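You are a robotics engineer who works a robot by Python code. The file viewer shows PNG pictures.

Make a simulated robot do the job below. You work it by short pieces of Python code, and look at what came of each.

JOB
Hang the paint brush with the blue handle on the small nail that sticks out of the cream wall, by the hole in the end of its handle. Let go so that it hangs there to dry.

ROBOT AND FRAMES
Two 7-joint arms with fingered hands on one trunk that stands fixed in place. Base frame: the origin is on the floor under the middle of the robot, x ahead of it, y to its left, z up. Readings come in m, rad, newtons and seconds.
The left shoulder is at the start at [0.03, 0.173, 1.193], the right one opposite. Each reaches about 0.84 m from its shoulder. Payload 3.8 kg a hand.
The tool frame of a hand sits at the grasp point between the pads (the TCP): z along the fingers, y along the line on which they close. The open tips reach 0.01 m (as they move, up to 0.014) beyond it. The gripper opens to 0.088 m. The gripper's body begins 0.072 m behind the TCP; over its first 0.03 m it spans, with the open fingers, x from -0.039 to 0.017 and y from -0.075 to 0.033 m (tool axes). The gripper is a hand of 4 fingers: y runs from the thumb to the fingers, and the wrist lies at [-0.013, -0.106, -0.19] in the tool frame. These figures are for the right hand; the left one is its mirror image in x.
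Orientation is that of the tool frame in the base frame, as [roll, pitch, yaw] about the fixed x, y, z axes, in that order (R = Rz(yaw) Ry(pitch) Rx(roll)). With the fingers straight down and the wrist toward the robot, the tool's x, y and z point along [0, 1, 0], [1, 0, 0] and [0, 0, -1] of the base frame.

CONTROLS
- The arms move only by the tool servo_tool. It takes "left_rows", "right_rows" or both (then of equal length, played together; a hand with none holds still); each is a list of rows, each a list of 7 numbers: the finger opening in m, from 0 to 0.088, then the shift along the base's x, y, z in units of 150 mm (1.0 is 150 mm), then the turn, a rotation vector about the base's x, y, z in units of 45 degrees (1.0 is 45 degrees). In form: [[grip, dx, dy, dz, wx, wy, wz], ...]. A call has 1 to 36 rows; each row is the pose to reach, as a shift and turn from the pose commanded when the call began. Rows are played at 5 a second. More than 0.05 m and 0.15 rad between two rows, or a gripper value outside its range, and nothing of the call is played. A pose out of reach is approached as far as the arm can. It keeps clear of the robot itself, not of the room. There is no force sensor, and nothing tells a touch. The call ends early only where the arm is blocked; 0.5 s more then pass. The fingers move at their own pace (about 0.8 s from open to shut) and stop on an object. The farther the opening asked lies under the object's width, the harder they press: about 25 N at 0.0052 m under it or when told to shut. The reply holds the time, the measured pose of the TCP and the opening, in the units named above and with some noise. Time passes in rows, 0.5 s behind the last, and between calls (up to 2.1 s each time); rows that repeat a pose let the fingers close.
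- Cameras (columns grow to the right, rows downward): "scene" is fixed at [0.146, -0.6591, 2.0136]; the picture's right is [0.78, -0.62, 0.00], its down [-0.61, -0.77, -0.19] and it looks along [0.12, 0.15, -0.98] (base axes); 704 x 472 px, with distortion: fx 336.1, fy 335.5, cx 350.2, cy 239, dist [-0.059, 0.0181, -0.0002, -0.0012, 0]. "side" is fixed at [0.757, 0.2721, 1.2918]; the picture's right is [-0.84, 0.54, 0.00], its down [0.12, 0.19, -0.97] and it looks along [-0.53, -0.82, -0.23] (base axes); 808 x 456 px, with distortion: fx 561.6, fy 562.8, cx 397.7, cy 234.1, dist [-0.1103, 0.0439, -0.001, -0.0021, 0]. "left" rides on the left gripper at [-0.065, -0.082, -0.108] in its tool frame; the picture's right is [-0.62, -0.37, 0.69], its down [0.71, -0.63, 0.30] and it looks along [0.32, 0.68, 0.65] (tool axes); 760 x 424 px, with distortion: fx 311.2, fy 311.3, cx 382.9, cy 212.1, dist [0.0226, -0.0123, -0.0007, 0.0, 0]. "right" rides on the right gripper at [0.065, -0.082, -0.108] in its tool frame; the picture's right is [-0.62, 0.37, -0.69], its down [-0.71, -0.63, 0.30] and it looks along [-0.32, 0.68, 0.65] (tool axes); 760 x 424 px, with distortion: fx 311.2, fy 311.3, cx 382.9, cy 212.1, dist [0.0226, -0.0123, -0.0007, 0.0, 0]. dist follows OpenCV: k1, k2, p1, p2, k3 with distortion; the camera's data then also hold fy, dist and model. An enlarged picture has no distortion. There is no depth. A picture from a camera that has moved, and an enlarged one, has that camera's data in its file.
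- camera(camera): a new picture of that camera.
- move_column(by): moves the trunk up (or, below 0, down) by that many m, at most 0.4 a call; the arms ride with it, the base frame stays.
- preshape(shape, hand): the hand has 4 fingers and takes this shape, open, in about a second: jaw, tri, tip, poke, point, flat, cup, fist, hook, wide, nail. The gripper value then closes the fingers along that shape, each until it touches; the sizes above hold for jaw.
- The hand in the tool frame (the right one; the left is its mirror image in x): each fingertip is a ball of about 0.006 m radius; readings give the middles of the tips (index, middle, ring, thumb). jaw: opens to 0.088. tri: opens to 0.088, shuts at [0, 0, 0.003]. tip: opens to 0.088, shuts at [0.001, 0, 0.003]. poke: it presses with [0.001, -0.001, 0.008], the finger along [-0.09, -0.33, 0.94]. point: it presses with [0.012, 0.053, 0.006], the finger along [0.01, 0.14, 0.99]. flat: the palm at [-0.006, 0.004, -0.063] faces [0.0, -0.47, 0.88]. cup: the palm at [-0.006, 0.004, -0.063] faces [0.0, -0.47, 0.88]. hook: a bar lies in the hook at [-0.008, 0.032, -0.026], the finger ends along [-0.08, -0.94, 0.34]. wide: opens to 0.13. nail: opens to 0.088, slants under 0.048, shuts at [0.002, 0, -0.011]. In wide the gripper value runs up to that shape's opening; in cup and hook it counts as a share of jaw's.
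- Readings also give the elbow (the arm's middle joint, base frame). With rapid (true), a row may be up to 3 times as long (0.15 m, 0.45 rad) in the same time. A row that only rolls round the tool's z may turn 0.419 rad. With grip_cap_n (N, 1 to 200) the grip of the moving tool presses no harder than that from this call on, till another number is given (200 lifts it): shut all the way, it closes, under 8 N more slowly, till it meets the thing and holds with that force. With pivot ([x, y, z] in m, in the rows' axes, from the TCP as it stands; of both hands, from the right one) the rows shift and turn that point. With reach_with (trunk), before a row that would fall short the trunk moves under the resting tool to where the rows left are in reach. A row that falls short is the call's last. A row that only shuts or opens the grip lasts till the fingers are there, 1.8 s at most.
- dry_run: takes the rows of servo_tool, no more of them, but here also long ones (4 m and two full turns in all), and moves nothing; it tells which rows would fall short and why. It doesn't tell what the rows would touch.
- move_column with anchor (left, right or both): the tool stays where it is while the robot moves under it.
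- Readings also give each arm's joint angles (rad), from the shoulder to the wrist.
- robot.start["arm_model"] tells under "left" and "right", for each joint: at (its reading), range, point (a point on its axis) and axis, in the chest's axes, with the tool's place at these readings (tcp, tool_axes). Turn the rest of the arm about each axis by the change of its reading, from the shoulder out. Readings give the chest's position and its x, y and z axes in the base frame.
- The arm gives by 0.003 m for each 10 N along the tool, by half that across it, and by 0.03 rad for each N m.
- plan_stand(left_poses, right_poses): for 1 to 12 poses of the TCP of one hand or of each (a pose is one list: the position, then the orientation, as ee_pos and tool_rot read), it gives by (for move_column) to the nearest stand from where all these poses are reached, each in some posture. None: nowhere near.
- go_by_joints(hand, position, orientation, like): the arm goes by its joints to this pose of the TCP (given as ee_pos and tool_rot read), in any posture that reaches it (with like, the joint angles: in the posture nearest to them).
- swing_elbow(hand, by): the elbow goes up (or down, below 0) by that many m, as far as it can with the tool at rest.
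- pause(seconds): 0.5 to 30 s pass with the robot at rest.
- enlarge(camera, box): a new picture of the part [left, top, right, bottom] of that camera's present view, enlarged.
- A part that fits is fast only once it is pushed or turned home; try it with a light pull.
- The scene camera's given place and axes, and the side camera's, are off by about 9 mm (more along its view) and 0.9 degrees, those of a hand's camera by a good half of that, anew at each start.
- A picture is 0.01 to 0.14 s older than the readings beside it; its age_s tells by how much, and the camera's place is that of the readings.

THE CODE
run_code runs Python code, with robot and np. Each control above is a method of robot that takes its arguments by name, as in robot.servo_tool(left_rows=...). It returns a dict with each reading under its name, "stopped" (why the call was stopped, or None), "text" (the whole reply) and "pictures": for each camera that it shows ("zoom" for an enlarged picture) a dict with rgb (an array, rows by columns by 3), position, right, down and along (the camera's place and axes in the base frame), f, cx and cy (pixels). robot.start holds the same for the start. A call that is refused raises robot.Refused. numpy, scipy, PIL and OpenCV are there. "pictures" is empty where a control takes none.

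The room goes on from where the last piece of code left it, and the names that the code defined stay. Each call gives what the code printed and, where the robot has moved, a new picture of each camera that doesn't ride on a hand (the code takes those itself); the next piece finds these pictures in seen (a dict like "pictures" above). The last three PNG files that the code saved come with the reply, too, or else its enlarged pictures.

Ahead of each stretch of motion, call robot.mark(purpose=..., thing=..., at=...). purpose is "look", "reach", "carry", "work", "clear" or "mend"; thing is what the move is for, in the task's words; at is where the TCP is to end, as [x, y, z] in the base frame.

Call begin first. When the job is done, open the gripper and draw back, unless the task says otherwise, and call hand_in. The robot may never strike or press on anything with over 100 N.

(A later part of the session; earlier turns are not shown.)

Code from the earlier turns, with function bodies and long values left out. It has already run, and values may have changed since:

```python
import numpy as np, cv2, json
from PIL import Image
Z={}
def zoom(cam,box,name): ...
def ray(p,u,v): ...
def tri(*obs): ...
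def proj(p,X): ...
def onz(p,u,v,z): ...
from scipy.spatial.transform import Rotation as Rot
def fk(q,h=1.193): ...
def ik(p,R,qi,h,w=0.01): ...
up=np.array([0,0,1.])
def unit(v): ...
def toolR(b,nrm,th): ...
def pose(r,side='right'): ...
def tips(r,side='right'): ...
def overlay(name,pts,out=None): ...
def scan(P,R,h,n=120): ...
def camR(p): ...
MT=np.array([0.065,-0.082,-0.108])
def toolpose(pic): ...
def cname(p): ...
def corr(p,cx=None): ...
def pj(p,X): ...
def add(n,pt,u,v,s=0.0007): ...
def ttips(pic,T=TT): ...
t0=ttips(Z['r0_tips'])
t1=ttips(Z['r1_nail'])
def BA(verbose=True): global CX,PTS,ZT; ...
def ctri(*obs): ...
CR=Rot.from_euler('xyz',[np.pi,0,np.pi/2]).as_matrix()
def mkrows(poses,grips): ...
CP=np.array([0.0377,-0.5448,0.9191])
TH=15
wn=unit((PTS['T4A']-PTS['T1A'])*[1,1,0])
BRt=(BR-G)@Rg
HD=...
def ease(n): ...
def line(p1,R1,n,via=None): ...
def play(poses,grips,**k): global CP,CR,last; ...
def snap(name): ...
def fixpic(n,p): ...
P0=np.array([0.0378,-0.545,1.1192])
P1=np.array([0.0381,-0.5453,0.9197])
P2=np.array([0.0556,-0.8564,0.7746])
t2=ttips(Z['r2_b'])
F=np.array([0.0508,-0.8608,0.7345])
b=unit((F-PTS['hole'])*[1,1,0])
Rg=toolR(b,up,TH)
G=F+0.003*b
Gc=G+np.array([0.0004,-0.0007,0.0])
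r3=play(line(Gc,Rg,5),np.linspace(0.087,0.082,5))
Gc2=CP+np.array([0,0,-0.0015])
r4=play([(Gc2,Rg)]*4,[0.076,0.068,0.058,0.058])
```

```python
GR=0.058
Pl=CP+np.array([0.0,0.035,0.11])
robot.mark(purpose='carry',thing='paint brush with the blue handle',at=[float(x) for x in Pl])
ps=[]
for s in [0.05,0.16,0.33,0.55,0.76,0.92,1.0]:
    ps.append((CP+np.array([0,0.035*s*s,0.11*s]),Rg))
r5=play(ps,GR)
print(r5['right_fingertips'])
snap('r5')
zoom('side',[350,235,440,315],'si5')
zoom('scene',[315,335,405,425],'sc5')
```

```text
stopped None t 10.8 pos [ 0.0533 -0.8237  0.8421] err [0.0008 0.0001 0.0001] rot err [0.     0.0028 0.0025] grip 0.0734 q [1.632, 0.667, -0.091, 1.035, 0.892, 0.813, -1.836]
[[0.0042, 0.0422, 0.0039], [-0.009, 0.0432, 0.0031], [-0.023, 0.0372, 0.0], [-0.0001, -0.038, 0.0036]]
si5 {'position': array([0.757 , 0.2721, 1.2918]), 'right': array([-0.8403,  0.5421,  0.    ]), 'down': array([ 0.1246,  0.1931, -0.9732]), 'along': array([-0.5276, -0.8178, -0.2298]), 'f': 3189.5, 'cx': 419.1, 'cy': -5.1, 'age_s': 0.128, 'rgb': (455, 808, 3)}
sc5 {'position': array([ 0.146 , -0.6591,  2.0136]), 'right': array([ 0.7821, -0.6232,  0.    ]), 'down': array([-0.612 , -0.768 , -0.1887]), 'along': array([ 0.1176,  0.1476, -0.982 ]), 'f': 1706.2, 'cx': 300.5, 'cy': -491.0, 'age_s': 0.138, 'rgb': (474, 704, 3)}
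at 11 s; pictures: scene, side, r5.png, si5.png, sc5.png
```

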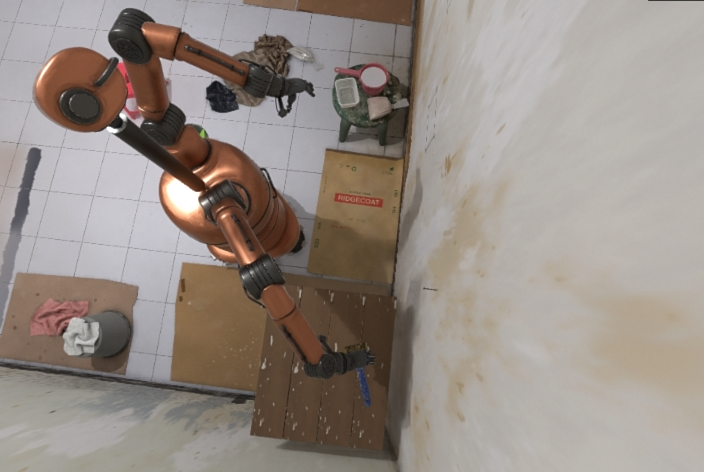

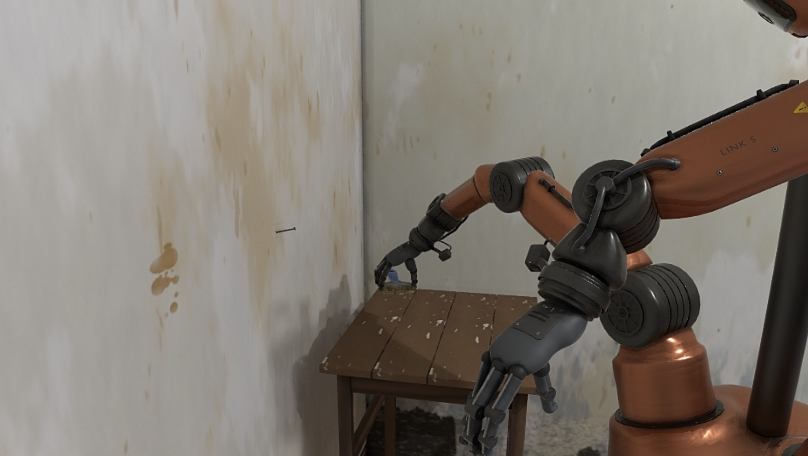

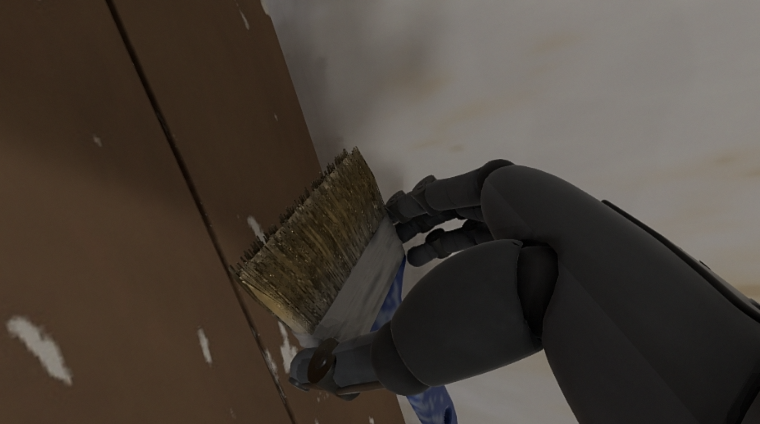

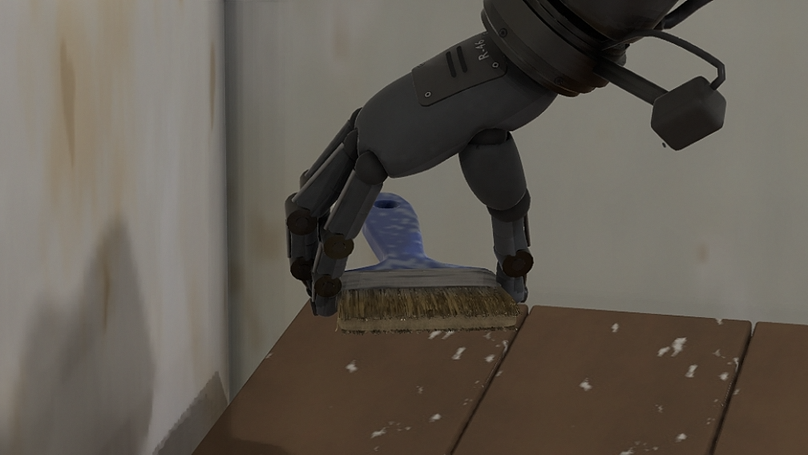

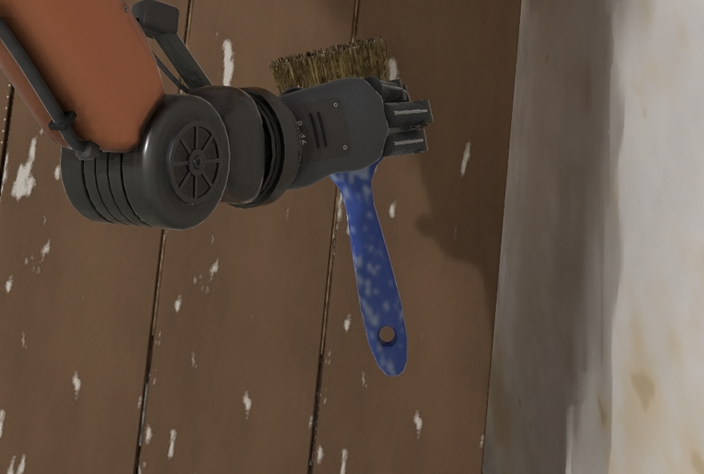

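```python
p5=(CP+pose(r5)[0]+toolpose(Z['r5'])[0])/3;R5=pose(r5)[1]
H5,e=ctri(('sc5',387,333),('si5',385,204));print(H5,e)
Ht=(H5-p5)@R5;print('hole in tool',Ht, 'before',(PTS['hole']-CP+[0,0.035,0.11])@R5)
head=PTS['head'];nb=PTS['nbase'];na=unit(head-nb);bh=unit(-up-(-up@na)*na)
dz=H5[2]-(PTS['hole'][2]+0.11-0.0005);print(dz,np.degrees(dz/0.13))
TH2=TH-np.degrees(dz/0.13)
Rh=toolR(bh,na,TH2)
Hpre=head+0.07*na
Pp=Hpre-Rh@Ht
ql=np.array(r5['right_joint angles'])
for like in [[1.70,0.60,0.30,1.63,-1.5,-1.32,-1.04],[1.85,0.7,0.6,1.63,-1.7,-1.1,-1.0]]:
  qh=ik(Pp,Rh,np.array(like),0.9938)[0];print(Pp,qh)
  for t in np.linspace(0,1,11):
    q=ql+(qh-ql)*t;p,R,J=fk(q,0.9938)
    Bp=p+BRt@R.T;Hp=p+HD@R.T
    print(round(t,1),p.round(3),'brush wall',((Bp-nb)@wn).min().round(3),'z',(Bp[:,2].min()-ZT).round(3),'hand wall',((Hp-nb)@wn).min().round(3),'z',(Hp[:,2].min()-ZT).round(3),'to nail',np.linalg.norm(Bp-head,axis=1).min().round(3))
```

```text
[-0.0045 -0.9445  0.8378] [0.0, 0.0]
hole in tool [-0.1277  0.0015  0.039 ] before [-0.129  -0.001   0.0338]
-0.004515697458201795 -1.9902338916378177
[ 0.2674 -0.6951  0.9193] [ 1.7261  0.6006  0.2995  1.6704 -1.4975 -1.3626 -1.0959]
0.0 [ 0.051 -0.823  0.842] brush wall 0.153 z 0.115 hand wall 0.139 z 0.111 to nail 0.305
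0.1 [ 0.008 -0.829  0.82 ] brush wall 0.187 z 0.079 hand wall 0.16 z 0.08 to nail 0.363
0.2 [-0.025 -0.84   0.814] brush wall 0.202 z 0.06 hand wall 0.173 z 0.068 to nail 0.406
0.3 [-0.041 -0.856  0.82 ] brush wall 0.195 z 0.057 hand wall 0.174 z 0.072 to nail 0.429
0.4 [-0.036 -0.873  0.835] brush wall 0.168 z 0.064 hand wall 0.161 z 0.087 to nail 0.43
0.5 [-0.008 -0.887  0.853] brush wall 0.131 z 0.078 hand wall 0.139 z 0.105 to nail 0.401
0.6 [ 0.039 -0.889  0.871] brush wall 0.094 z 0.093 hand wall 0.112 z 0.119 to nail 0.35
0.7 [ 0.101 -0.873  0.885] brush wall 0.066 z 0.107 hand wall 0.085 z 0.116 to nail 0.271
0.8 [ 0.167 -0.835  0.897] brush wall 0.057 z 0.12 hand wall 0.075 z 0.112 to nail 0.18
0.9 [ 0.226 -0.774  0.908] brush wall 0.069 z 0.133 hand wall 0.09 z 0.108 to nail 0.093
1.0 [ 0.267 -0.695  0.919] brush wall 0.103 z 0.147 hand wall 0.132 z 0.106 to nail 0.07
[ 0.2674 -0.6951  0.9193] [ 1.9533  0.6685  0.6306  1.6704 -1.6327 -1.201  -1.0968]
0.0 [ 0.051 -0.823  0.842] brush wall 0.153 z 0.115 hand wall 0.139 z 0.111 to nail 0.305
0.1 [ 0.009 -0.825  0.815] brush wall 0.188 z 0.075 hand wall 0.162 z 0.075 to nail 0.364
0.2 [-0.022 -0.832  0.802] brush wall 0.203 z 0.051 hand wall 0.177 z 0.056 to nail 0.408
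0.3 [-0.038 -0.845  0.802] brush wall 0.196 z 0.041 hand wall 0.179 z 0.053 to nail 0.433
0.4 [-0.033 -0.861  0.81 ] brush wall 0.17 z 0.042 hand wall 0.167 z 0.061 to nail 0.436
0.5 [-0.006 -0.875  0.824] brush wall 0.133 z 0.051 hand wall 0.147 z 0.077 to nail 0.409
0.6 [ 0.04  -0.879  0.841] brush wall 0.095 z 0.066 hand wall 0.119 z 0.095 to nail 0.361
0.7 [ 0.1   -0.865  0.86 ] brush wall 0.066 z 0.083 hand wall 0.091 z 0.1 to nail 0.28
0.8 [ 0.165 -0.83   0.879] brush wall 0.055 z 0.103 hand wall 0.079 z 0.099 to nail 0.186
0.9 [ 0.224 -0.772  0.899] brush wall 0.067 z 0.125 hand wall 0.092 z 0.101 to nail 0.096
1.0 [ 0.267 -0.695  0.919] brush wall 0.103 z 0.147 hand wall 0.132 z 0.106 to nail 0.07
at 11 s; pictures: none, as the robot has not moved
```

```python
qh=ik(Pp,Rh,np.array([1.70,0.60,0.30,1.63,-1.5,-1.32,-1.04]),0.9938)[0]
robot.mark(purpose='carry',thing='paint brush with the blue handle',at=[float(x) for x in Pp])
r6=robot.go_by_joints(hand='right',position=[float(x) for x in Pp],orientation=[float(x) for x in Rot.from_matrix(Rh).as_euler('xyz')],like=[float(x) for x in qh])
print(r6['text']);CP,CR=Pp.copy(),Rh.copy()
print(pose(r6)[0]-CP,Rot.from_matrix(pose(r6)[1]@CR.T).as_rotvec())
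snap('r6')
zoom('side',[260,200,380,330],'si6')
zoom('scene',[375,255,455,320],'sc6')
```

```text
Traceback (most recent call last):
  File "code22", line 4, in <module>
    r6=robot.go_by_joints(hand='right',position=[float(x) for x in Pp],orientation=[float(x) for x in Rot.from_matrix(Rh).as_euler('xyz')],like=[float(x) for x in qh])
Refused: it found no way there; nothing moved
at 11 s; pictures: scene, side
```

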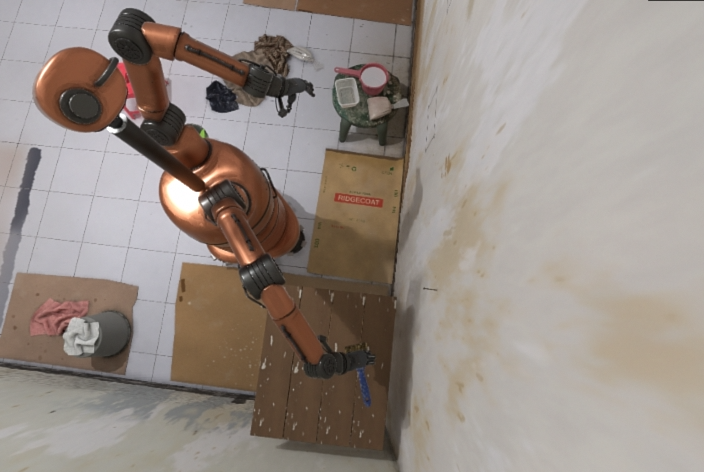

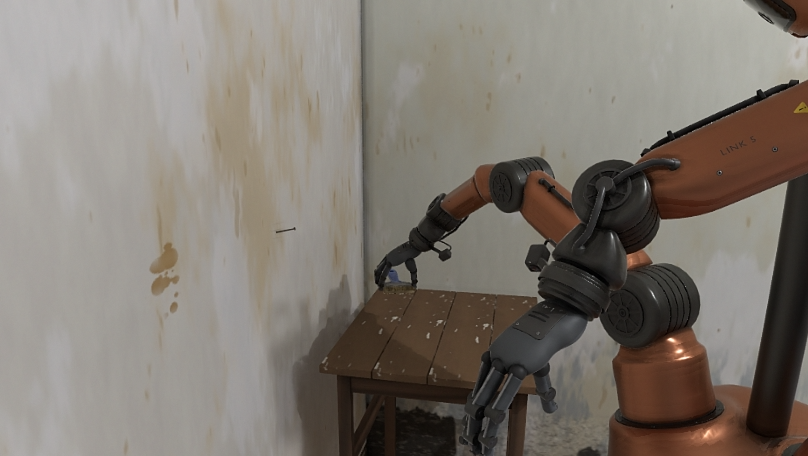

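```python
from scipy.optimize import minimize
H_=0.9938
def pathinfo(qa,qb,n=9):
    out=[]
    for t in np.linspace(0,1,n):
        q=qa+(qb-qa)*t;p,R,J=fk(q,H_);A=p+np.r_[BRt,HD]@R.T
        out.append((p,R,((A-nb)@wn).min(),A[:,2].min()-ZT,q))
    return out
def cost(x,q6):
    qm=np.r_[x[:5],q6,x[5]];I=pathinfo(ql,qm)
    L=sum(np.linalg.norm(a[0]-c[0])+0.12*Rot.from_matrix(a[1]@c[1].T).magnitude() for a,c in zip(I,I[1:]))
    L+=np.linalg.norm(I[-1][0]-Pp)+0.12*Rot.from_matrix(I[-1][1]@Rh.T).magnitude()
    pen=sum(max(0,0.15-a[2])**2+max(0,0.10-a[3])**2 for a in I[1:])*200
    return L+pen+0.02*np.sum((qm-(ql+qh)/2)**2)+0.3*max(0,abs(qm[2]-0.1)-0.3)**2
for q6 in [-0.45,-0.7]:
    s=minimize(cost,((ql+qh)/2)[[0,1,2,3,4,6]],args=(q6,),method='BFGS');qm=np.r_[s.x[:5],q6,s.x[5]];print(qm,s.fun)
    for a in pathinfo(ql,qm):print(a[0].round(3),round(a[2],3),round(a[3],3),round(np.degrees(Rot.from_matrix(a[1]@Rh.T).magnitude())))
    pm,Rm,_=fk(qm,H_);q=qm.copy();rv=Rot.from_matrix(Rh@Rm.T).as_rotvec()
    for t in np.linspace(0,1,7)[1:]:
        R=Rot.from_rotvec(rv*t).as_matrix()@Rm;p=pm+(Pp-pm)*t;q=ik(p,R,q,H_)[0];A=p+np.r_[BRt,HD]@R.T
        print('  rows',p.round(3),q.round(2),((A-nb)@wn).min().round(3))
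    globals()['QM%d'%round(-q6*100)]=qm
```

```text
[ 1.6613  0.1545  0.4222  2.0707  0.0993 -0.45   -1.4074] 0.5821368888844801
[ 0.051 -0.823  0.842] 0.139 0.111 102
[ 0.049 -0.814  0.838] 0.145 0.104 104
[ 0.051 -0.803  0.837] 0.15 0.1 105
[ 0.058 -0.792  0.84 ] 0.153 0.099 104
[ 0.07  -0.779  0.847] 0.153 0.102 102
[ 0.086 -0.766  0.857] 0.152 0.109 98
[ 0.108 -0.75   0.872] 0.15 0.12 93
[ 0.135 -0.731  0.889] 0.148 0.134 87
[ 0.166 -0.707  0.908] 0.15 0.151 79
  rows [ 0.183 -0.705  0.91 ] [ 1.77  0.19  0.48  2.12 -0.32 -0.63 -1.19] 0.135
  rows [ 0.2   -0.703  0.912] [ 1.83  0.25  0.49  2.12 -0.62 -0.81 -1.13] 0.118
  rows [ 0.217 -0.701  0.914] [ 1.86  0.34  0.48  2.07 -0.88 -0.96 -1.12] 0.107
  rows [ 0.234 -0.699  0.916] [ 1.87  0.43  0.47  1.98 -1.12 -1.09 -1.12] 0.101
  rows [ 0.251 -0.697  0.917] [ 1.86  0.52  0.45  1.84 -1.34 -1.2  -1.12] 0.1
  rows [ 0.267 -0.695  0.919] [ 1.82  0.62  0.43  1.67 -1.55 -1.3  -1.1 ] 0.103
[ 1.6365  0.1283  0.4337  2.1671  0.0973 -0.7    -1.3256] 0.6148105161688947
[ 0.051 -0.823  0.842] 0.139 0.111 102
[ 0.048 -0.816  0.837] 0.145 0.103 104
[ 0.049 -0.806  0.836] 0.149 0.099 105
[ 0.056 -0.795  0.84 ] 0.152 0.098 105
[ 0.069 -0.783  0.85 ] 0.153 0.103 102
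[ 0.088 -0.768  0.865] 0.151 0.115 98
[ 0.114 -0.751  0.884] 0.149 0.132 92
[ 0.144 -0.729  0.907] 0.149 0.149 85
[ 0.179 -0.699  0.932] 0.15 0.168 77
  rows [ 0.194 -0.698  0.93 ] [ 1.7   0.18  0.44  2.19 -0.25 -0.85 -1.2 ] 0.142
  rows [ 0.209 -0.697  0.928] [ 1.75  0.25  0.42  2.17 -0.55 -0.99 -1.16] 0.133
  rows [ 0.223 -0.697  0.926] [ 1.78  0.34  0.4   2.1  -0.82 -1.1  -1.15] 0.119
  rows [ 0.238 -0.696  0.924] [ 1.79  0.43  0.38  1.99 -1.07 -1.19 -1.15] 0.109
  rows [ 0.253 -0.696  0.921] [ 1.78  0.51  0.35  1.85 -1.3  -1.27 -1.13] 0.104
  rows [ 0.267 -0.695  0.919] [ 1.74  0.6   0.33  1.67 -1.51 -1.35 -1.1 ] 0.103
at 11 s; pictures: none, as the robot has not moved
```

```python
qm=0.6*QM45+0.4*QM70;pm,Rm,_=fk(qm,H_);print(qm,pm)
robot.mark(purpose='carry',thing='paint brush with the blue handle',at=[float(x) for x in pm])
r6=robot.go_by_joints(hand='right',position=[float(x) for x in pm],orientation=[float(x) for x in Rot.from_matrix(Rm).as_euler('xyz')],like=[float(x) for x in qm])
print(r6['text']);CP,CR=pm.copy(),Rm.copy()
print(pose(r6)[0]-CP,Rot.from_matrix(pose(r6)[1]@CR.T).as_rotvec())
snap('r6')
```

```text
[ 1.6514  0.144   0.4268  2.1093  0.0985 -0.55   -1.3746] [ 0.1717 -0.7043  0.9172]
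time_s: 14.1
left_ee_pos: [0.4264, -0.0542, 1.0013]
left_tool_rot: [-3.141, -0.001, 1.572]
left_grip_width: 0.0876
left_shape: jaw
left_fingertips: [[-0.0053, 0.0492, 0.0016], [0.0093, 0.0498, 0.0035], [0.0227, 0.05, 0.0004], [-0.0006, -0.0494, 0.0013]]
left_joint angles: [-0.819, 0.377, -0.084, 1.93, -0.977, 0.784, 1.33]
left_elbow: [0.1358, 0.1682, 1.3032]
right_ee_pos: [0.172, -0.7036, 0.9153]
right_tool_rot: [3.067, 0.945, 1.073]
right_grip_width: 0.0588
right_shape: jaw
right_fingertips: [[0.005, 0.0346, 0.0034], [-0.009, 0.0353, 0.0029], [-0.0233, 0.034, 0.0002], [0.0008, -0.0363, 0.0025]]
right_joint angles: [1.702, 0.145, 0.483, 2.112, 0.115, -0.553, -1.396]
right_elbow: [0.0349, -0.3557, 1.2626]
trunk travel left (down, up): [0.0, 0.59]
chest position: [-0.0, 0.0001, 0.9924]
chest axes: [[1.0, 0.0, -0.0001], [0.0, 1.0, 0.0001], [0.0001, -0.0001, 1.0]]
[ 0.0003  0.0007 -0.0019] [-0.002   0.0007 -0.0027]
at 14 s; pictures: scene, side, r6.png
```

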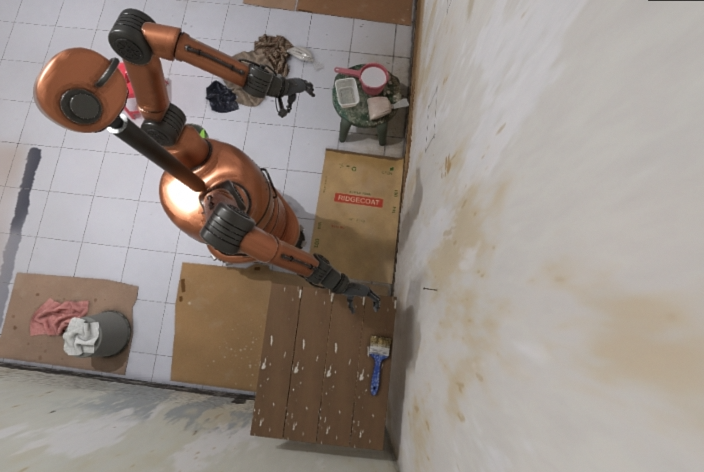

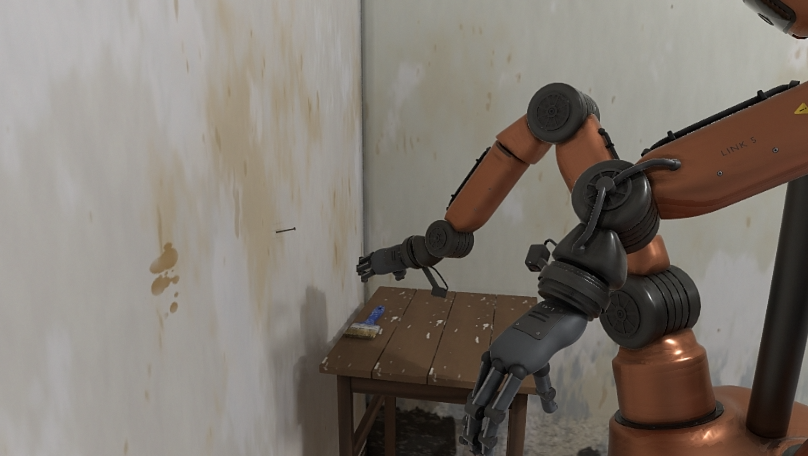

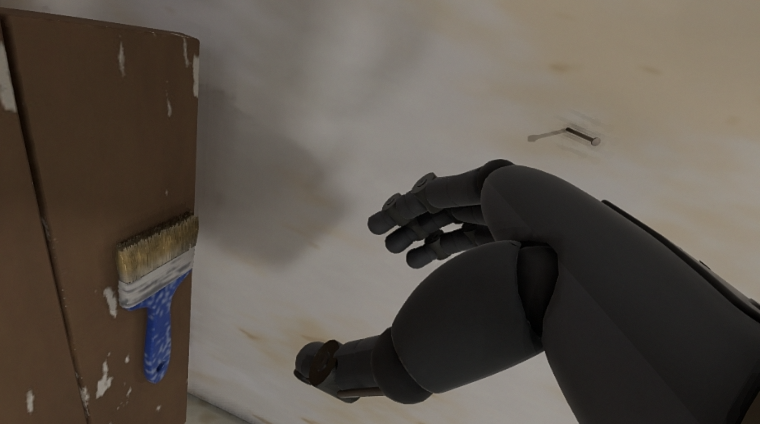

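```python
zoom('scene',[340,325,415,405],'sc7')
zoom('side',[330,295,405,350],'si7')
zoom('right',[90,200,230,395],'r7_b')
```

```text
sc7 {'position': array([ 0.146 , -0.6591,  2.0136]), 'right': array([ 0.7821, -0.6232,  0.    ]), 'down': array([-0.612 , -0.768 , -0.1887]), 'along': array([ 0.1176,  0.1476, -0.982 ]), 'f': 1927.5, 'cx': 191.9, 'cy': -496.1, 'age_s': 0.129, 'rgb': (474, 704, 3)}
si7 {'position': array([0.757 , 0.2721, 1.2918]), 'right': array([-0.8403,  0.5421,  0.    ]), 'down': array([ 0.1246,  0.1931, -0.9732]), 'along': array([-0.5276, -0.8178, -0.2298]), 'f': 4600.3, 'cx': 652.4, 'cy': -498.5, 'age_s': 0.118, 'rgb': (455, 808, 3)}
r7_b {'position': array([ 0.1512, -0.5571,  0.9234]), 'right': array([0.3822, 0.0413, 0.9231]), 'down': array([-0.8676, -0.3279,  0.3739]), 'along': array([ 0.3181, -0.9438, -0.0896]), 'f': 677.6, 'cx': 845.4, 'cy': 26.0, 'age_s': 0.141, 'rgb': (422, 760, 3)}
at 14 s; pictures: sc7.png, si7.png, r7_b.png
```

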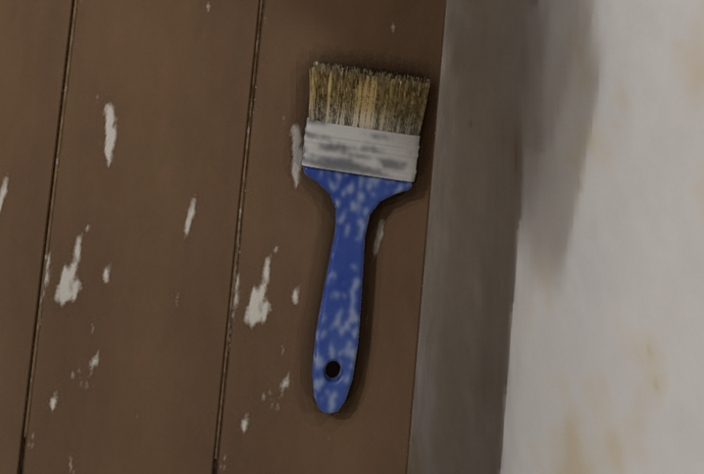

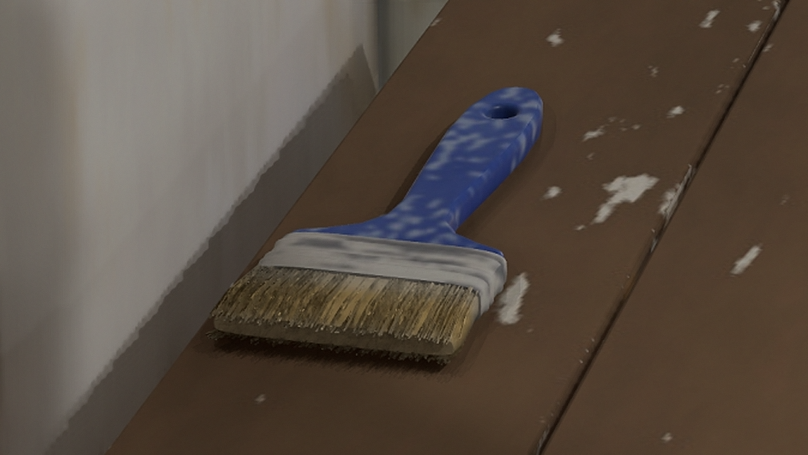

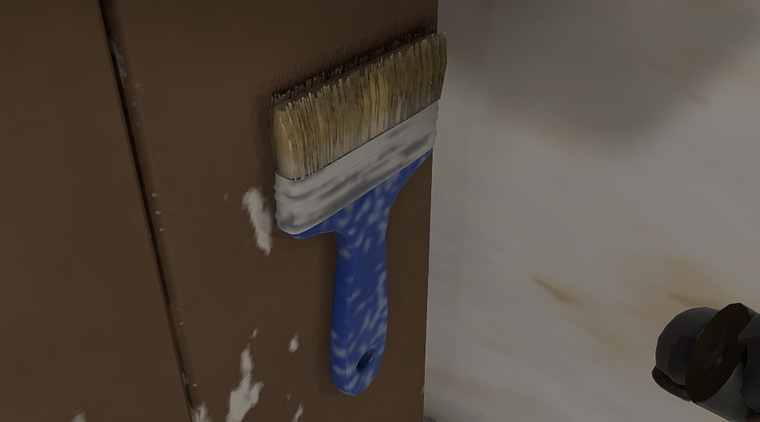

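```python
P6=(CP+pose(r6)[0]+toolpose(Z['r6'])[0])/3
for n in ['r6','r7_b']:fixpic(n,P6)
H7,e=ctri(('sc7',333,369),('si7',501,112),('r7_b',365,360));print('hole',H7,e)
C={}
for n,a,c,d in [('wb',(414,182),(293,233),(433,148)),('rb',(304,166),(503,256),(297,235)),('wf',(419,136),(266,266),(438,100)),('rf',(308,120),(477,292),(298,181))]:
    C[n],e=ctri(('sc7',*a),('si7',*c),('r7_b',*d));print(n,C[n],e)
F7=np.mean(list(C.values()),0);b7=unit((F7-H7)*[1,1,0]);print(F7,b7,np.linalg.norm(F7-H7),'wall dist',(F7-nb)@wn)
p=corr(Z['sc7']);s7=np.cross(up,b7)
im=Z['sc7']['rgb'].astype(float)
# width of the handle along its axis
for s in np.arange(-0.15,0.0,0.01):
    ts=np.arange(-0.04,0.04,0.0002);uv=np.array([pj(p,F7+b7*s+s7*t-[0,0,0.003]) for t in ts]).astype(np.float32)
    c=cv2.remap(im.astype(np.float32),uv[None,:,0],uv[None,:,1],cv2.INTER_LINEAR)[0]
    m=(c[:,2]-c[:,0])>0
    if m.any():print(round(s,3),round(ts[m].min(),4),round(ts[m].max(),4),round(ts[m].max()-ts[m].min(),4))
print('table edge',(onz(p,430,200,ZT)-nb)@wn, (onz(p,430,200,ZT)-F7)@s7)
zoom('right',[135,330,180,390],'r7_h')
zoom('side',[355,300,390,330],'si7_h')
```

```text
hole [ 0.0272 -0.9582  0.7319] [0.0003, 0.001, 0.0011]
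wb [ 0.1362 -0.9034  0.7336] [0.0014, 0.0015, 0.0006]
rb [ 0.0896 -0.8533  0.7331] [0.0004, 0.0007, 0.001]
wf [ 0.1567 -0.8836  0.7345] [0.0014, 0.002, 0.0011]
rf [ 0.1101 -0.8335  0.7339] [0.0012, 0.0001, 0.0013]
[ 0.1231 -0.8684  0.7338] [0.7304 0.683  0.    ] 0.13138445789239284 wall dist 0.12078066779238862
-0.15 -0.0094 0.0096 0.019
-0.14 -0.012 0.0122 0.0242
-0.13 -0.013 0.0134 0.0264
-0.12 -0.0132 0.0138 0.027
-0.11 -0.0134 0.0138 0.0272
-0.1 -0.0128 0.0134 0.0262
-0.09 -0.0124 0.0128 0.0252
-0.08 -0.0116 0.0122 0.0238
-0.07 -0.011 0.0114 0.0224
-0.06 -0.0104 0.0108 0.0212
-0.05 -0.01 0.01 0.02
-0.04 -0.011 0.011 0.022
-0.03 -0.0162 0.0158 0.032
-0.02 -0.0324 0.0322 0.0646
-0.01 0.0108 0.02 0.0092
table edge 0.0728857846495777 -0.04887820947346638
r7_h {'position': array([ 0.1512, -0.5571,  0.9234]), 'right': array([0.3822, 0.0413, 0.9231]), 'down': array([-0.8676, -0.3279,  0.3739]), 'along': array([ 0.3181, -0.9438, -0.0896]), 'f': 2205.8, 'cx': 1962.7, 'cy': -828.7, 'age_s': 0.141, 'rgb': (422, 760, 3)}
si7_h {'position': array([0.757 , 0.2721, 1.2918]), 'right': array([-0.8403,  0.5421,  0.    ]), 'down': array([ 0.1246,  0.1931, -0.9732]), 'along': array([-0.5276, -0.8178, -0.2298]), 'f': 8202.8, 'cx': 773.3, 'cy': -955.0, 'age_s': 0.118, 'rgb': (455, 808, 3)}
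at 14 s; pictures: r7_h.png, si7_h.png
```

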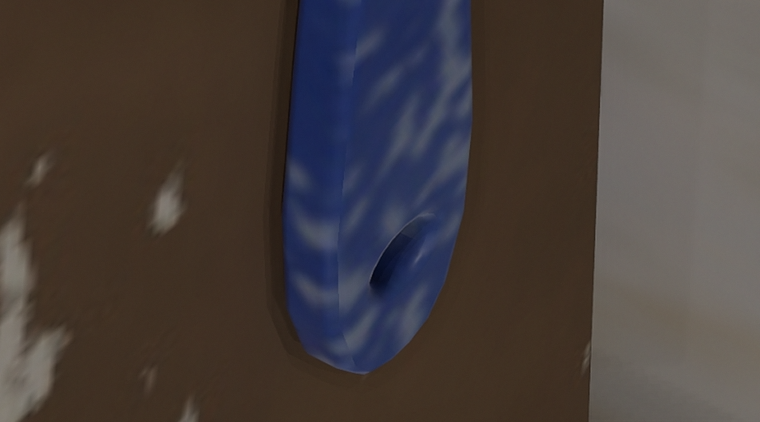

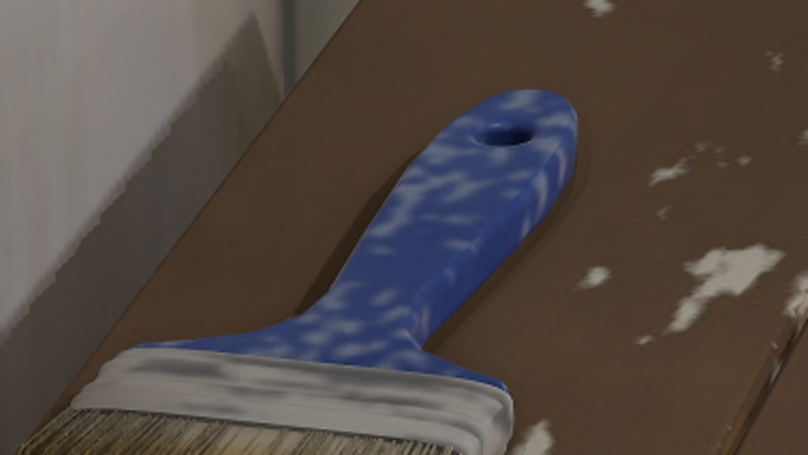

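```python
qc=np.array(r6['right_joint angles']);H_=0.993
s7=np.cross(up,b7)
N0=F7-0.052*b7;N0[2]=ZT+0.012
print('neck',N0)
for th in [22,25,28,31]:
    for qi in [[1.63,1.0,-0.1,0.7,-2.2,-0.7,1.2],[1.63,1.0,-0.1,0.7,0.9,0.8,-1.8]]:
        q,e1,e2=ik(N0,toolR(b7,up,th),np.array(qi),H_);print(th,q.round(2),round(e1,4))
for d in [(0.05,0.09),(0.05,0.11),(0.03,0.11),(0.06,0.10)]:
  for yaw in [0,15]:
    bb=Rot.from_rotvec(up*np.radians(yaw)).apply(b7);N1=N0+[d[0],d[1],0]
    q,e1,e2=ik(N1,toolR(bb,up,-6),np.array([1.63,1.0,-0.1,0.7,-2.2,-0.7,1.2]),H_);print(d,yaw,q.round(2),round(e1,4),'wall',round((N1-nb)@wn,3),'tip to front',round((np.array([0.298,-0.757,0])-N1-0.1*bb)@np.array([0.704,0.71,0]),3))
```

```text
neck [ 0.0852 -0.904   0.734 ]
22 [ 1.43  1.13 -0.41  0.5  -2.3  -0.54  1.89] 0.0
22 [ 1.44  1.12 -0.38  0.5   0.81  0.53 -1.24] 0.0
25 [ 1.4   1.08 -0.41  0.61 -2.26 -0.45  1.81] 0.0
25 [ 1.4   1.08 -0.38  0.61  0.85  0.44 -1.32] 0.0
28 [ 1.37  1.06 -0.41  0.69 -2.23 -0.37  1.73] 0.0
28 [ 1.38  1.05 -0.38  0.69  0.88  0.36 -1.4 ] 0.0
31 [ 1.35  1.03 -0.41  0.76 -2.19 -0.29  1.65] 0.0
31 [ 1.36  1.03 -0.38  0.76  0.91  0.28 -1.47] 0.0
(0.05, 0.09) 0 [ 1.48  0.92 -0.18  0.89 -2.16 -0.75  1.82] 0.0 wall 0.151 tip to front 0.055
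(0.05, 0.09) 15 [ 1.53  1.08 -0.17  0.55 -2.26 -1.04  1.78] 0.0 wall 0.151 tip to front 0.058
(0.05, 0.11) 0 [ 1.48  0.84 -0.14  1.07 -2.12 -0.68  1.72] 0.0 wall 0.165 tip to front 0.041
(0.05, 0.11) 15 [ 1.52  0.95 -0.13  0.83 -2.22 -0.93  1.65] 0.0 wall 0.165 tip to front 0.043
(0.03, 0.11) 0 [ 1.52  0.84 -0.13  1.07 -2.11 -0.7   1.69] 0.0 wall 0.179 tip to front 0.055
(0.03, 0.11) 15 [ 1.56  0.95 -0.13  0.82 -2.22 -0.96  1.62] 0.0 wall 0.179 tip to front 0.057
(0.06, 0.1) 0 [ 1.46  0.88 -0.17  0.98 -2.14 -0.7   1.78] 0.0 wall 0.151 tip to front 0.041
(0.06, 0.1) 15 [ 1.5   1.   -0.15  0.71 -2.24 -0.97  1.72] 0.0 wall 0.151 tip to front 0.043
at 14 s; pictures: none, as the robot has not moved
```

```python
R25=toolR(b7,up,25)
Npre=N0+0.035*up+0.006*b7
qpre=ik(Npre,R25,np.array([1.45,1.0,-0.3,0.7,-2.26,-0.45,1.8]),H_)[0];print(qpre)
def blend(qa,qb,pb,Rb,n,w):
    out=[];rv=Rot.from_matrix(Rb@CR.T).as_rotvec();pa,Ra,_=fk(qa,H_)
    for s in ease(n):
        p,R,_=fk(qa+(qb-qa)*s,H_);p=p+(1-s)*(CP-pa)
        pl=CP+(pb-CP)*s+up*0.10*s*(1-s);Rl=Rot.from_rotvec(rv*s).as_matrix()@CR
        out.append((pl+w*(p-pl),Rot.from_rotvec(w*Rot.from_matrix(R@Rl.T).as_rotvec()).as_matrix()@Rl))
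    out[-1]=(pb,Rb);return out
N1=N0+[0.045,0.105,0];Rm6=toolR(b7,up,-6);Rh6=toolR(bh,na,-6)
for w in [0,0.3,0.6]:
    ps=blend(qc,qpre,Npre,R25,14,w);q=qc.copy();print('w',w)
    for p,R in ps:
        q=ik(p,R,q,H_)[0];A=p+HD@R.T
        print(p.round(3),q.round(2),((A-nb)@wn).min().round(3),(A[:,2].min()-ZT).round(3))
    print(robot.dry_run(right_rows=mkrows(ps+[(N0,R25),(N1,Rm6),(N1+0.06*up,Rm6),(head+0.05*na+0.08*bh,Rh6),(head-0.025*na+0.08*bh,Rh6)],0.04))['text'])
```

```text
[ 1.3777  0.9729 -0.3722  0.7221 -2.326  -0.4422  1.8156]
w 0
[ 0.168 -0.713  0.915] [ 1.71  0.16  0.48  2.07  0.11 -0.51 -1.38] 0.145 0.186
[ 0.164 -0.724  0.911] [ 1.72  0.19  0.47  2.02  0.12 -0.47 -1.38] 0.141 0.182
[ 0.158 -0.737  0.906] [ 1.72  0.22  0.47  1.96  0.14 -0.42 -1.37] 0.135 0.177
[ 0.152 -0.752  0.9  ] [ 1.72  0.26  0.45  1.89  0.16 -0.36 -1.37] 0.127 0.17
[ 0.145 -0.768  0.891] [ 1.71  0.31  0.43  1.81  0.19 -0.3  -1.38] 0.12 0.161
[ 0.138 -0.785  0.88 ] [ 1.69  0.36  0.39  1.72  0.23 -0.24 -1.39] 0.112 0.15
[ 0.131 -0.802  0.868] [ 1.66  0.42  0.34  1.62  0.27 -0.17 -1.39] 0.104 0.138
[ 0.123 -0.819  0.854] [ 1.62  0.48  0.28  1.51  0.31 -0.09 -1.39] 0.096 0.124
[ 0.116 -0.836  0.839] [ 1.58  0.55  0.21  1.39  0.34 -0.02 -1.36] 0.088 0.109
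[ 0.109 -0.853  0.823] [ 1.54  0.63  0.14  1.27  0.36  0.07 -1.32] 0.081 0.093
[ 0.103 -0.867  0.807] [ 1.52  0.71  0.08  1.14  0.37  0.15 -1.28] 0.075 0.077
[ 0.098 -0.88   0.793] [ 1.5   0.79  0.03  1.    0.37  0.23 -1.22] 0.069 0.062
[ 0.093 -0.891  0.779] [ 1.49  0.88 -0.02  0.86  0.37  0.31 -1.17] 0.063 0.048
[ 0.09  -0.9    0.769] [ 1.49  0.95 -0.05  0.72  0.37  0.39 -1.12] 0.059 0.038
every row is in reach
right fingertips at the last pose, as now bent (base frame): [[0.368, -0.744, 0.943], [0.372, -0.748, 0.956], [0.373, -0.749, 0.97], [0.319, -0.796, 0.948]]
w 0.3
[ 0.17  -0.716  0.916] [ 1.72  0.17  0.49  2.07  0.09 -0.52 -1.35] 0.142 0.186
[ 0.168 -0.73   0.914] [ 1.74  0.2   0.5   2.01  0.05 -0.49 -1.3 ] 0.134 0.182
[ 0.164 -0.746  0.91 ] [ 1.77  0.24  0.51  1.94  0.02 -0.44 -1.24] 0.126 0.177
[ 0.159 -0.763  0.903] [ 1.81  0.3   0.54  1.86 -0.02 -0.39 -1.19] 0.117 0.169
[ 0.154 -0.781  0.894] [ 1.83  0.36  0.56  1.77 -0.05 -0.32 -1.16] 0.109 0.159
[ 0.147 -0.798  0.882] [ 1.85  0.42  0.58  1.68 -0.06 -0.25 -1.14] 0.101 0.147
[ 0.139 -0.815  0.868] [ 1.84  0.49  0.57  1.57 -0.05 -0.16 -1.13] 0.094 0.132
[ 0.131 -0.83   0.851] [ 1.81  0.56  0.53  1.46 -0.03 -0.08 -1.13] 0.087 0.117
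[ 0.122 -0.845  0.835] [ 1.76  0.62  0.47  1.34 -0.01  0.01 -1.11] 0.081 0.101
[ 0.113 -0.859  0.818] [ 1.71  0.69  0.4   1.22 -0.    0.09 -1.07] 0.076 0.085
[ 0.105 -0.872  0.802] [ 1.66  0.76  0.33  1.09  0.    0.17 -1.03] 0.072 0.071
[ 0.098 -0.883  0.789] [ 1.62  0.83  0.27  0.96 -0.    0.25 -0.99] 0.067 0.058
[ 0.093 -0.892  0.777] [ 1.59  0.9   0.22  0.84 -0.01  0.31 -0.95] 0.063 0.047
[ 0.09  -0.9    0.769] [ 1.57  0.96  0.19  0.72 -0.01  0.37 -0.92] 0.059 0.038
every row is in reach
right fingertips at the last pose, as now bent (base frame): [[0.368, -0.744, 0.943], [0.372, -0.748, 0.956], [0.373, -0.749, 0.97], [0.319, -0.796, 0.948]]
w 0.6
[ 0.172 -0.718  0.917] [ 1.73  0.18  0.5   2.06  0.06 -0.53 -1.32] 0.139 0.186
[ 0.172 -0.736  0.916] [ 1.77  0.22  0.52  1.99 -0.01 -0.51 -1.23] 0.128 0.182
[ 0.17  -0.755  0.913] [ 1.82  0.27  0.56  1.92 -0.09 -0.47 -1.14] 0.116 0.177
[ 0.167 -0.775  0.907] [ 1.88  0.34  0.61  1.83 -0.17 -0.42 -1.05] 0.105 0.168
[ 0.162 -0.794  0.897] [ 1.93  0.42  0.68  1.73 -0.25 -0.35 -0.98] 0.095 0.157
[ 0.156 -0.812  0.884] [ 1.97  0.51  0.74  1.62 -0.3  -0.26 -0.95] 0.087 0.143
[ 0.148 -0.827  0.867] [ 1.98  0.59  0.77  1.51 -0.32 -0.15 -0.94] 0.081 0.127
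[ 0.138 -0.841  0.849] [ 1.96  0.67  0.77  1.4  -0.32 -0.05 -0.94] 0.078 0.11
[ 0.128 -0.854  0.83 ] [ 1.91  0.73  0.72  1.28 -0.32  0.05 -0.93] 0.075 0.093
[ 0.117 -0.865  0.812] [ 1.85  0.78  0.65  1.16 -0.31  0.14 -0.9 ] 0.071 0.077
[ 0.107 -0.876  0.797] [ 1.79  0.83  0.58  1.04 -0.32  0.22 -0.86] 0.069 0.064
[ 0.099 -0.885  0.785] [ 1.73  0.88  0.5   0.92 -0.33  0.29 -0.81] 0.066 0.053
[ 0.093 -0.893  0.775] [ 1.68  0.93  0.45  0.81 -0.34  0.34 -0.77] 0.063 0.045
[ 0.09  -0.9    0.769] [ 1.65  0.98  0.41  0.72 -0.35  0.38 -0.74] 0.059 0.038
every row is in reach
right fingertips at the last pose, as now bent (base frame): [[0.368, -0.744, 0.943], [0.372, -0.748, 0.956], [0.373, -0.749, 0.97], [0.319, -0.796, 0.948]]
at 14 s; pictures: scene, side
```

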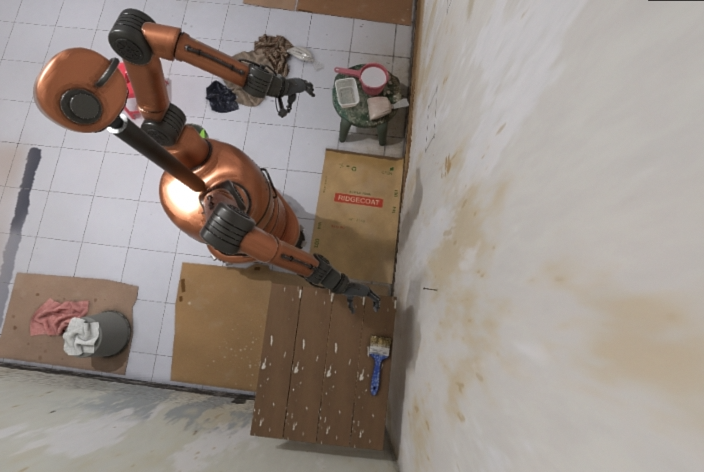

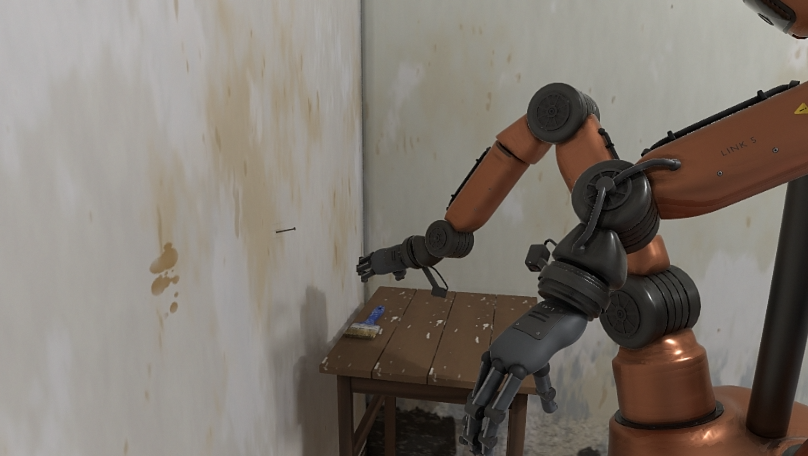

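```python
ps=blend(qc,qpre,Npre,R25,14,0)
robot.mark(purpose='mend',thing='paint brush with the blue handle',at=[float(x) for x in Npre])
r8=play(ps,np.linspace(0.056,0.036,14))
print(r8['right_fingertips'])
snap('r8')
zoom('side',[335,285,410,345],'si8')
zoom('right',[240,150,460,380],'r8_b')
```

```text
stopped None t 17.3 pos [ 0.0885 -0.9018  0.7685] err [-0.001  -0.0019 -0.0005] rot err [-0.0015 -0.0005  0.0008] grip 0.0359 q [1.491, 0.956, -0.047, 0.717, 0.37, 0.387, -1.121]
[[0.0057, 0.0236, 0.0027], [-0.0087, 0.0246, 0.0034], [-0.023, 0.0245, 0.0001], [0.0004, -0.0246, 0.0021]]
si8 {'position': array([0.757 , 0.2721, 1.2918]), 'right': array([-0.8403,  0.5421,  0.    ]), 'down': array([ 0.1246,  0.1931, -0.9732]), 'along': array([-0.5276, -0.8178, -0.2298]), 'f': 4226.4, 'cx': 594.2, 'cy': -382.7, 'age_s': 0.116, 'rgb': (455, 808, 3)}
r8_b {'position': array([ 0.1094, -0.7704,  0.8401]), 'right': array([ 0.054 , -0.4532,  0.8898]), 'down': array([-0.9972, -0.0705,  0.0246]), 'along': array([ 0.0517, -0.8886, -0.4557]), 'f': 572.6, 'cx': 439.9, 'cy': 114.0, 'age_s': 0.138, 'rgb': (422, 760, 3)}
at 17 s; pictures: scene, side, r8.png, si8.png, r8_b.png
```

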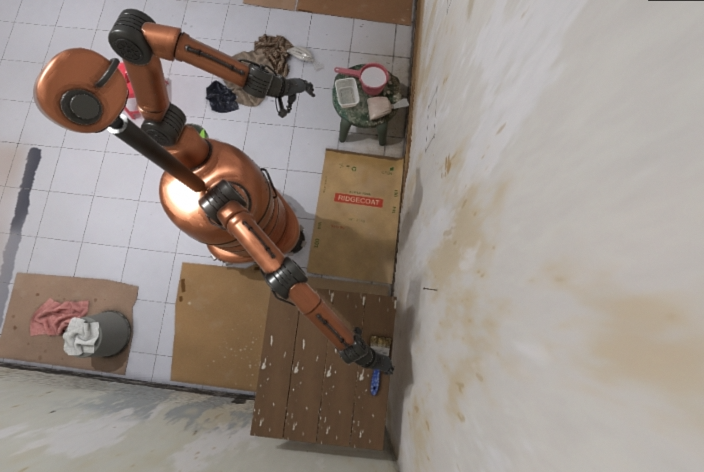

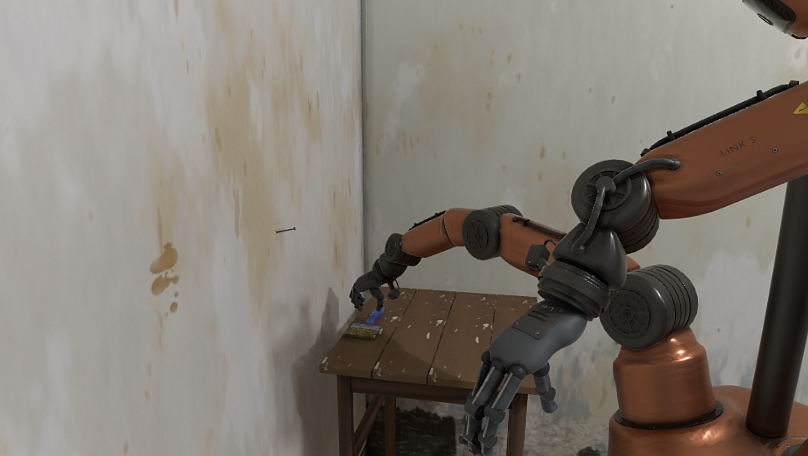

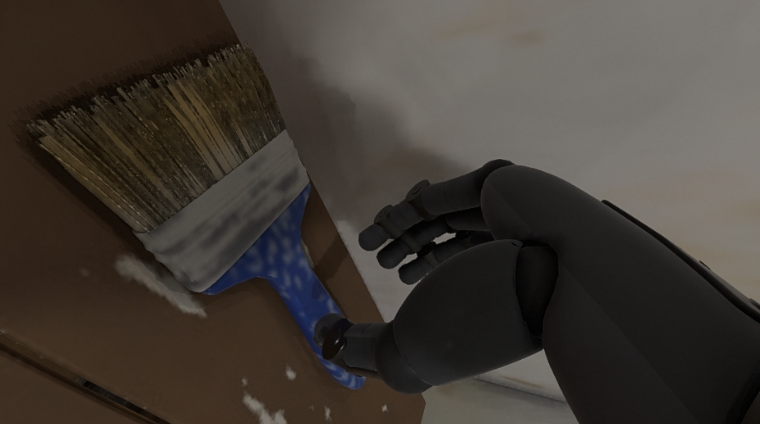

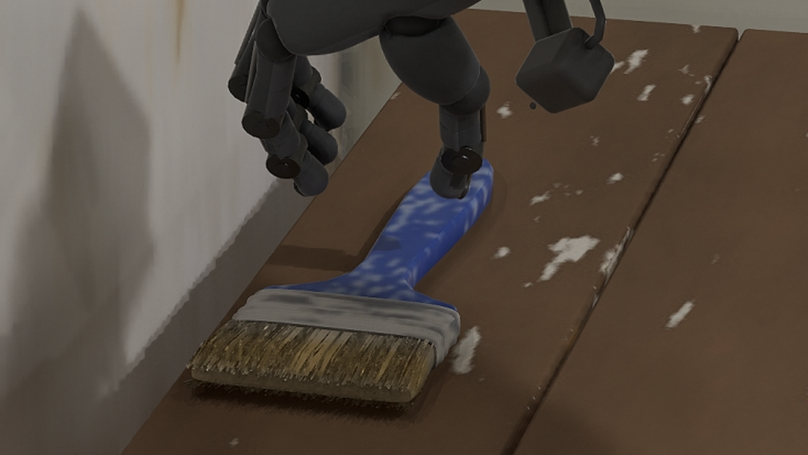

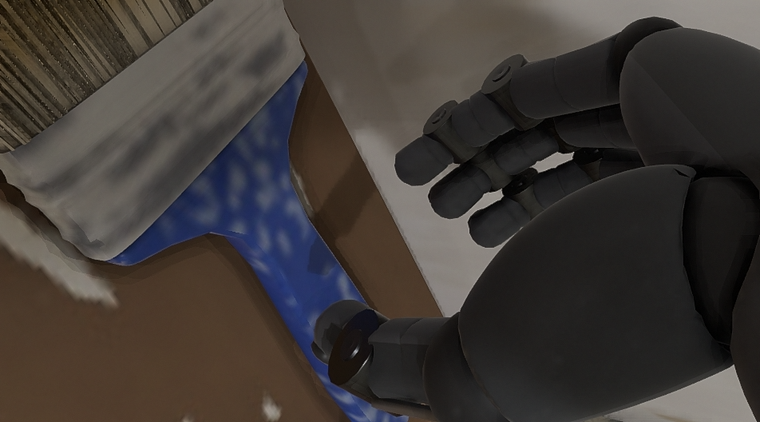

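```python
P8=(CP+pose(r8)[0]+toolpose(Z['r8'])[0])/3;print(P8-CP)
for n in ['r8','r8_b']:fixpic(n,P8)
OUT=[(-0.014,.034),(-0.014,-.034),(0.014,.034),(0.014,-.034),(-0.036,.0115),(-0.036,-.0115),(-0.05,.01),(-0.05,-.01),(-0.07,.011),(-0.07,-.011)]
def ov(name,pts,out):
    p=corr(Z[name]);im=np.clip(p['rgb']*1.5,0,255).astype(np.uint8).copy()
    for i,X in enumerate(pts):
        u,v=proj(p,X);cv2.drawMarker(im,(int(round(u)),int(round(v))),(0,255,0),cv2.MARKER_CROSS,8,1)
    Image.fromarray(im).save(out+'.png')
T8=np.array(r8['right_fingertips'])
pts=[np.r_[(F7+b7*s+s7*t)[:2],0.7325] for s,t in OUT]+list(ttips(Z['r8'],T8))
ov('r8_b',pts,'o1');ov('si8',pts,'o2')
TP=np.array([[0.0055,0.018,0.003],[-0.009,0.018,0.0035],[-0.023,0.018,0.0],[0,-0.018,0.0025]])
def lowpose(xy,bb,th,phi,gap):
    R=Rot.from_rotvec(bb*np.radians(phi)).as_matrix()@toolR(bb,up,th)
    return np.array([xy[0],xy[1],ZT+gap+0.006-(TP@R.T)[:,2].min()]),R
for phi in [4,-4]:
    p,R=lowpose(N0,b7,25,phi,0.001);print(phi,p,(p+TP@R.T)[:,2]-ZT)
```

```text
[-0.0004 -0.0013  0.0001]
4 [ 0.0852 -0.904   0.7353] [0.007  0.0127 0.0217 0.0123]
-4 [ 0.0852 -0.904   0.7328] [0.007  0.0127 0.0217 0.0073]
at 17 s; pictures: o1.png, o2.png
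```

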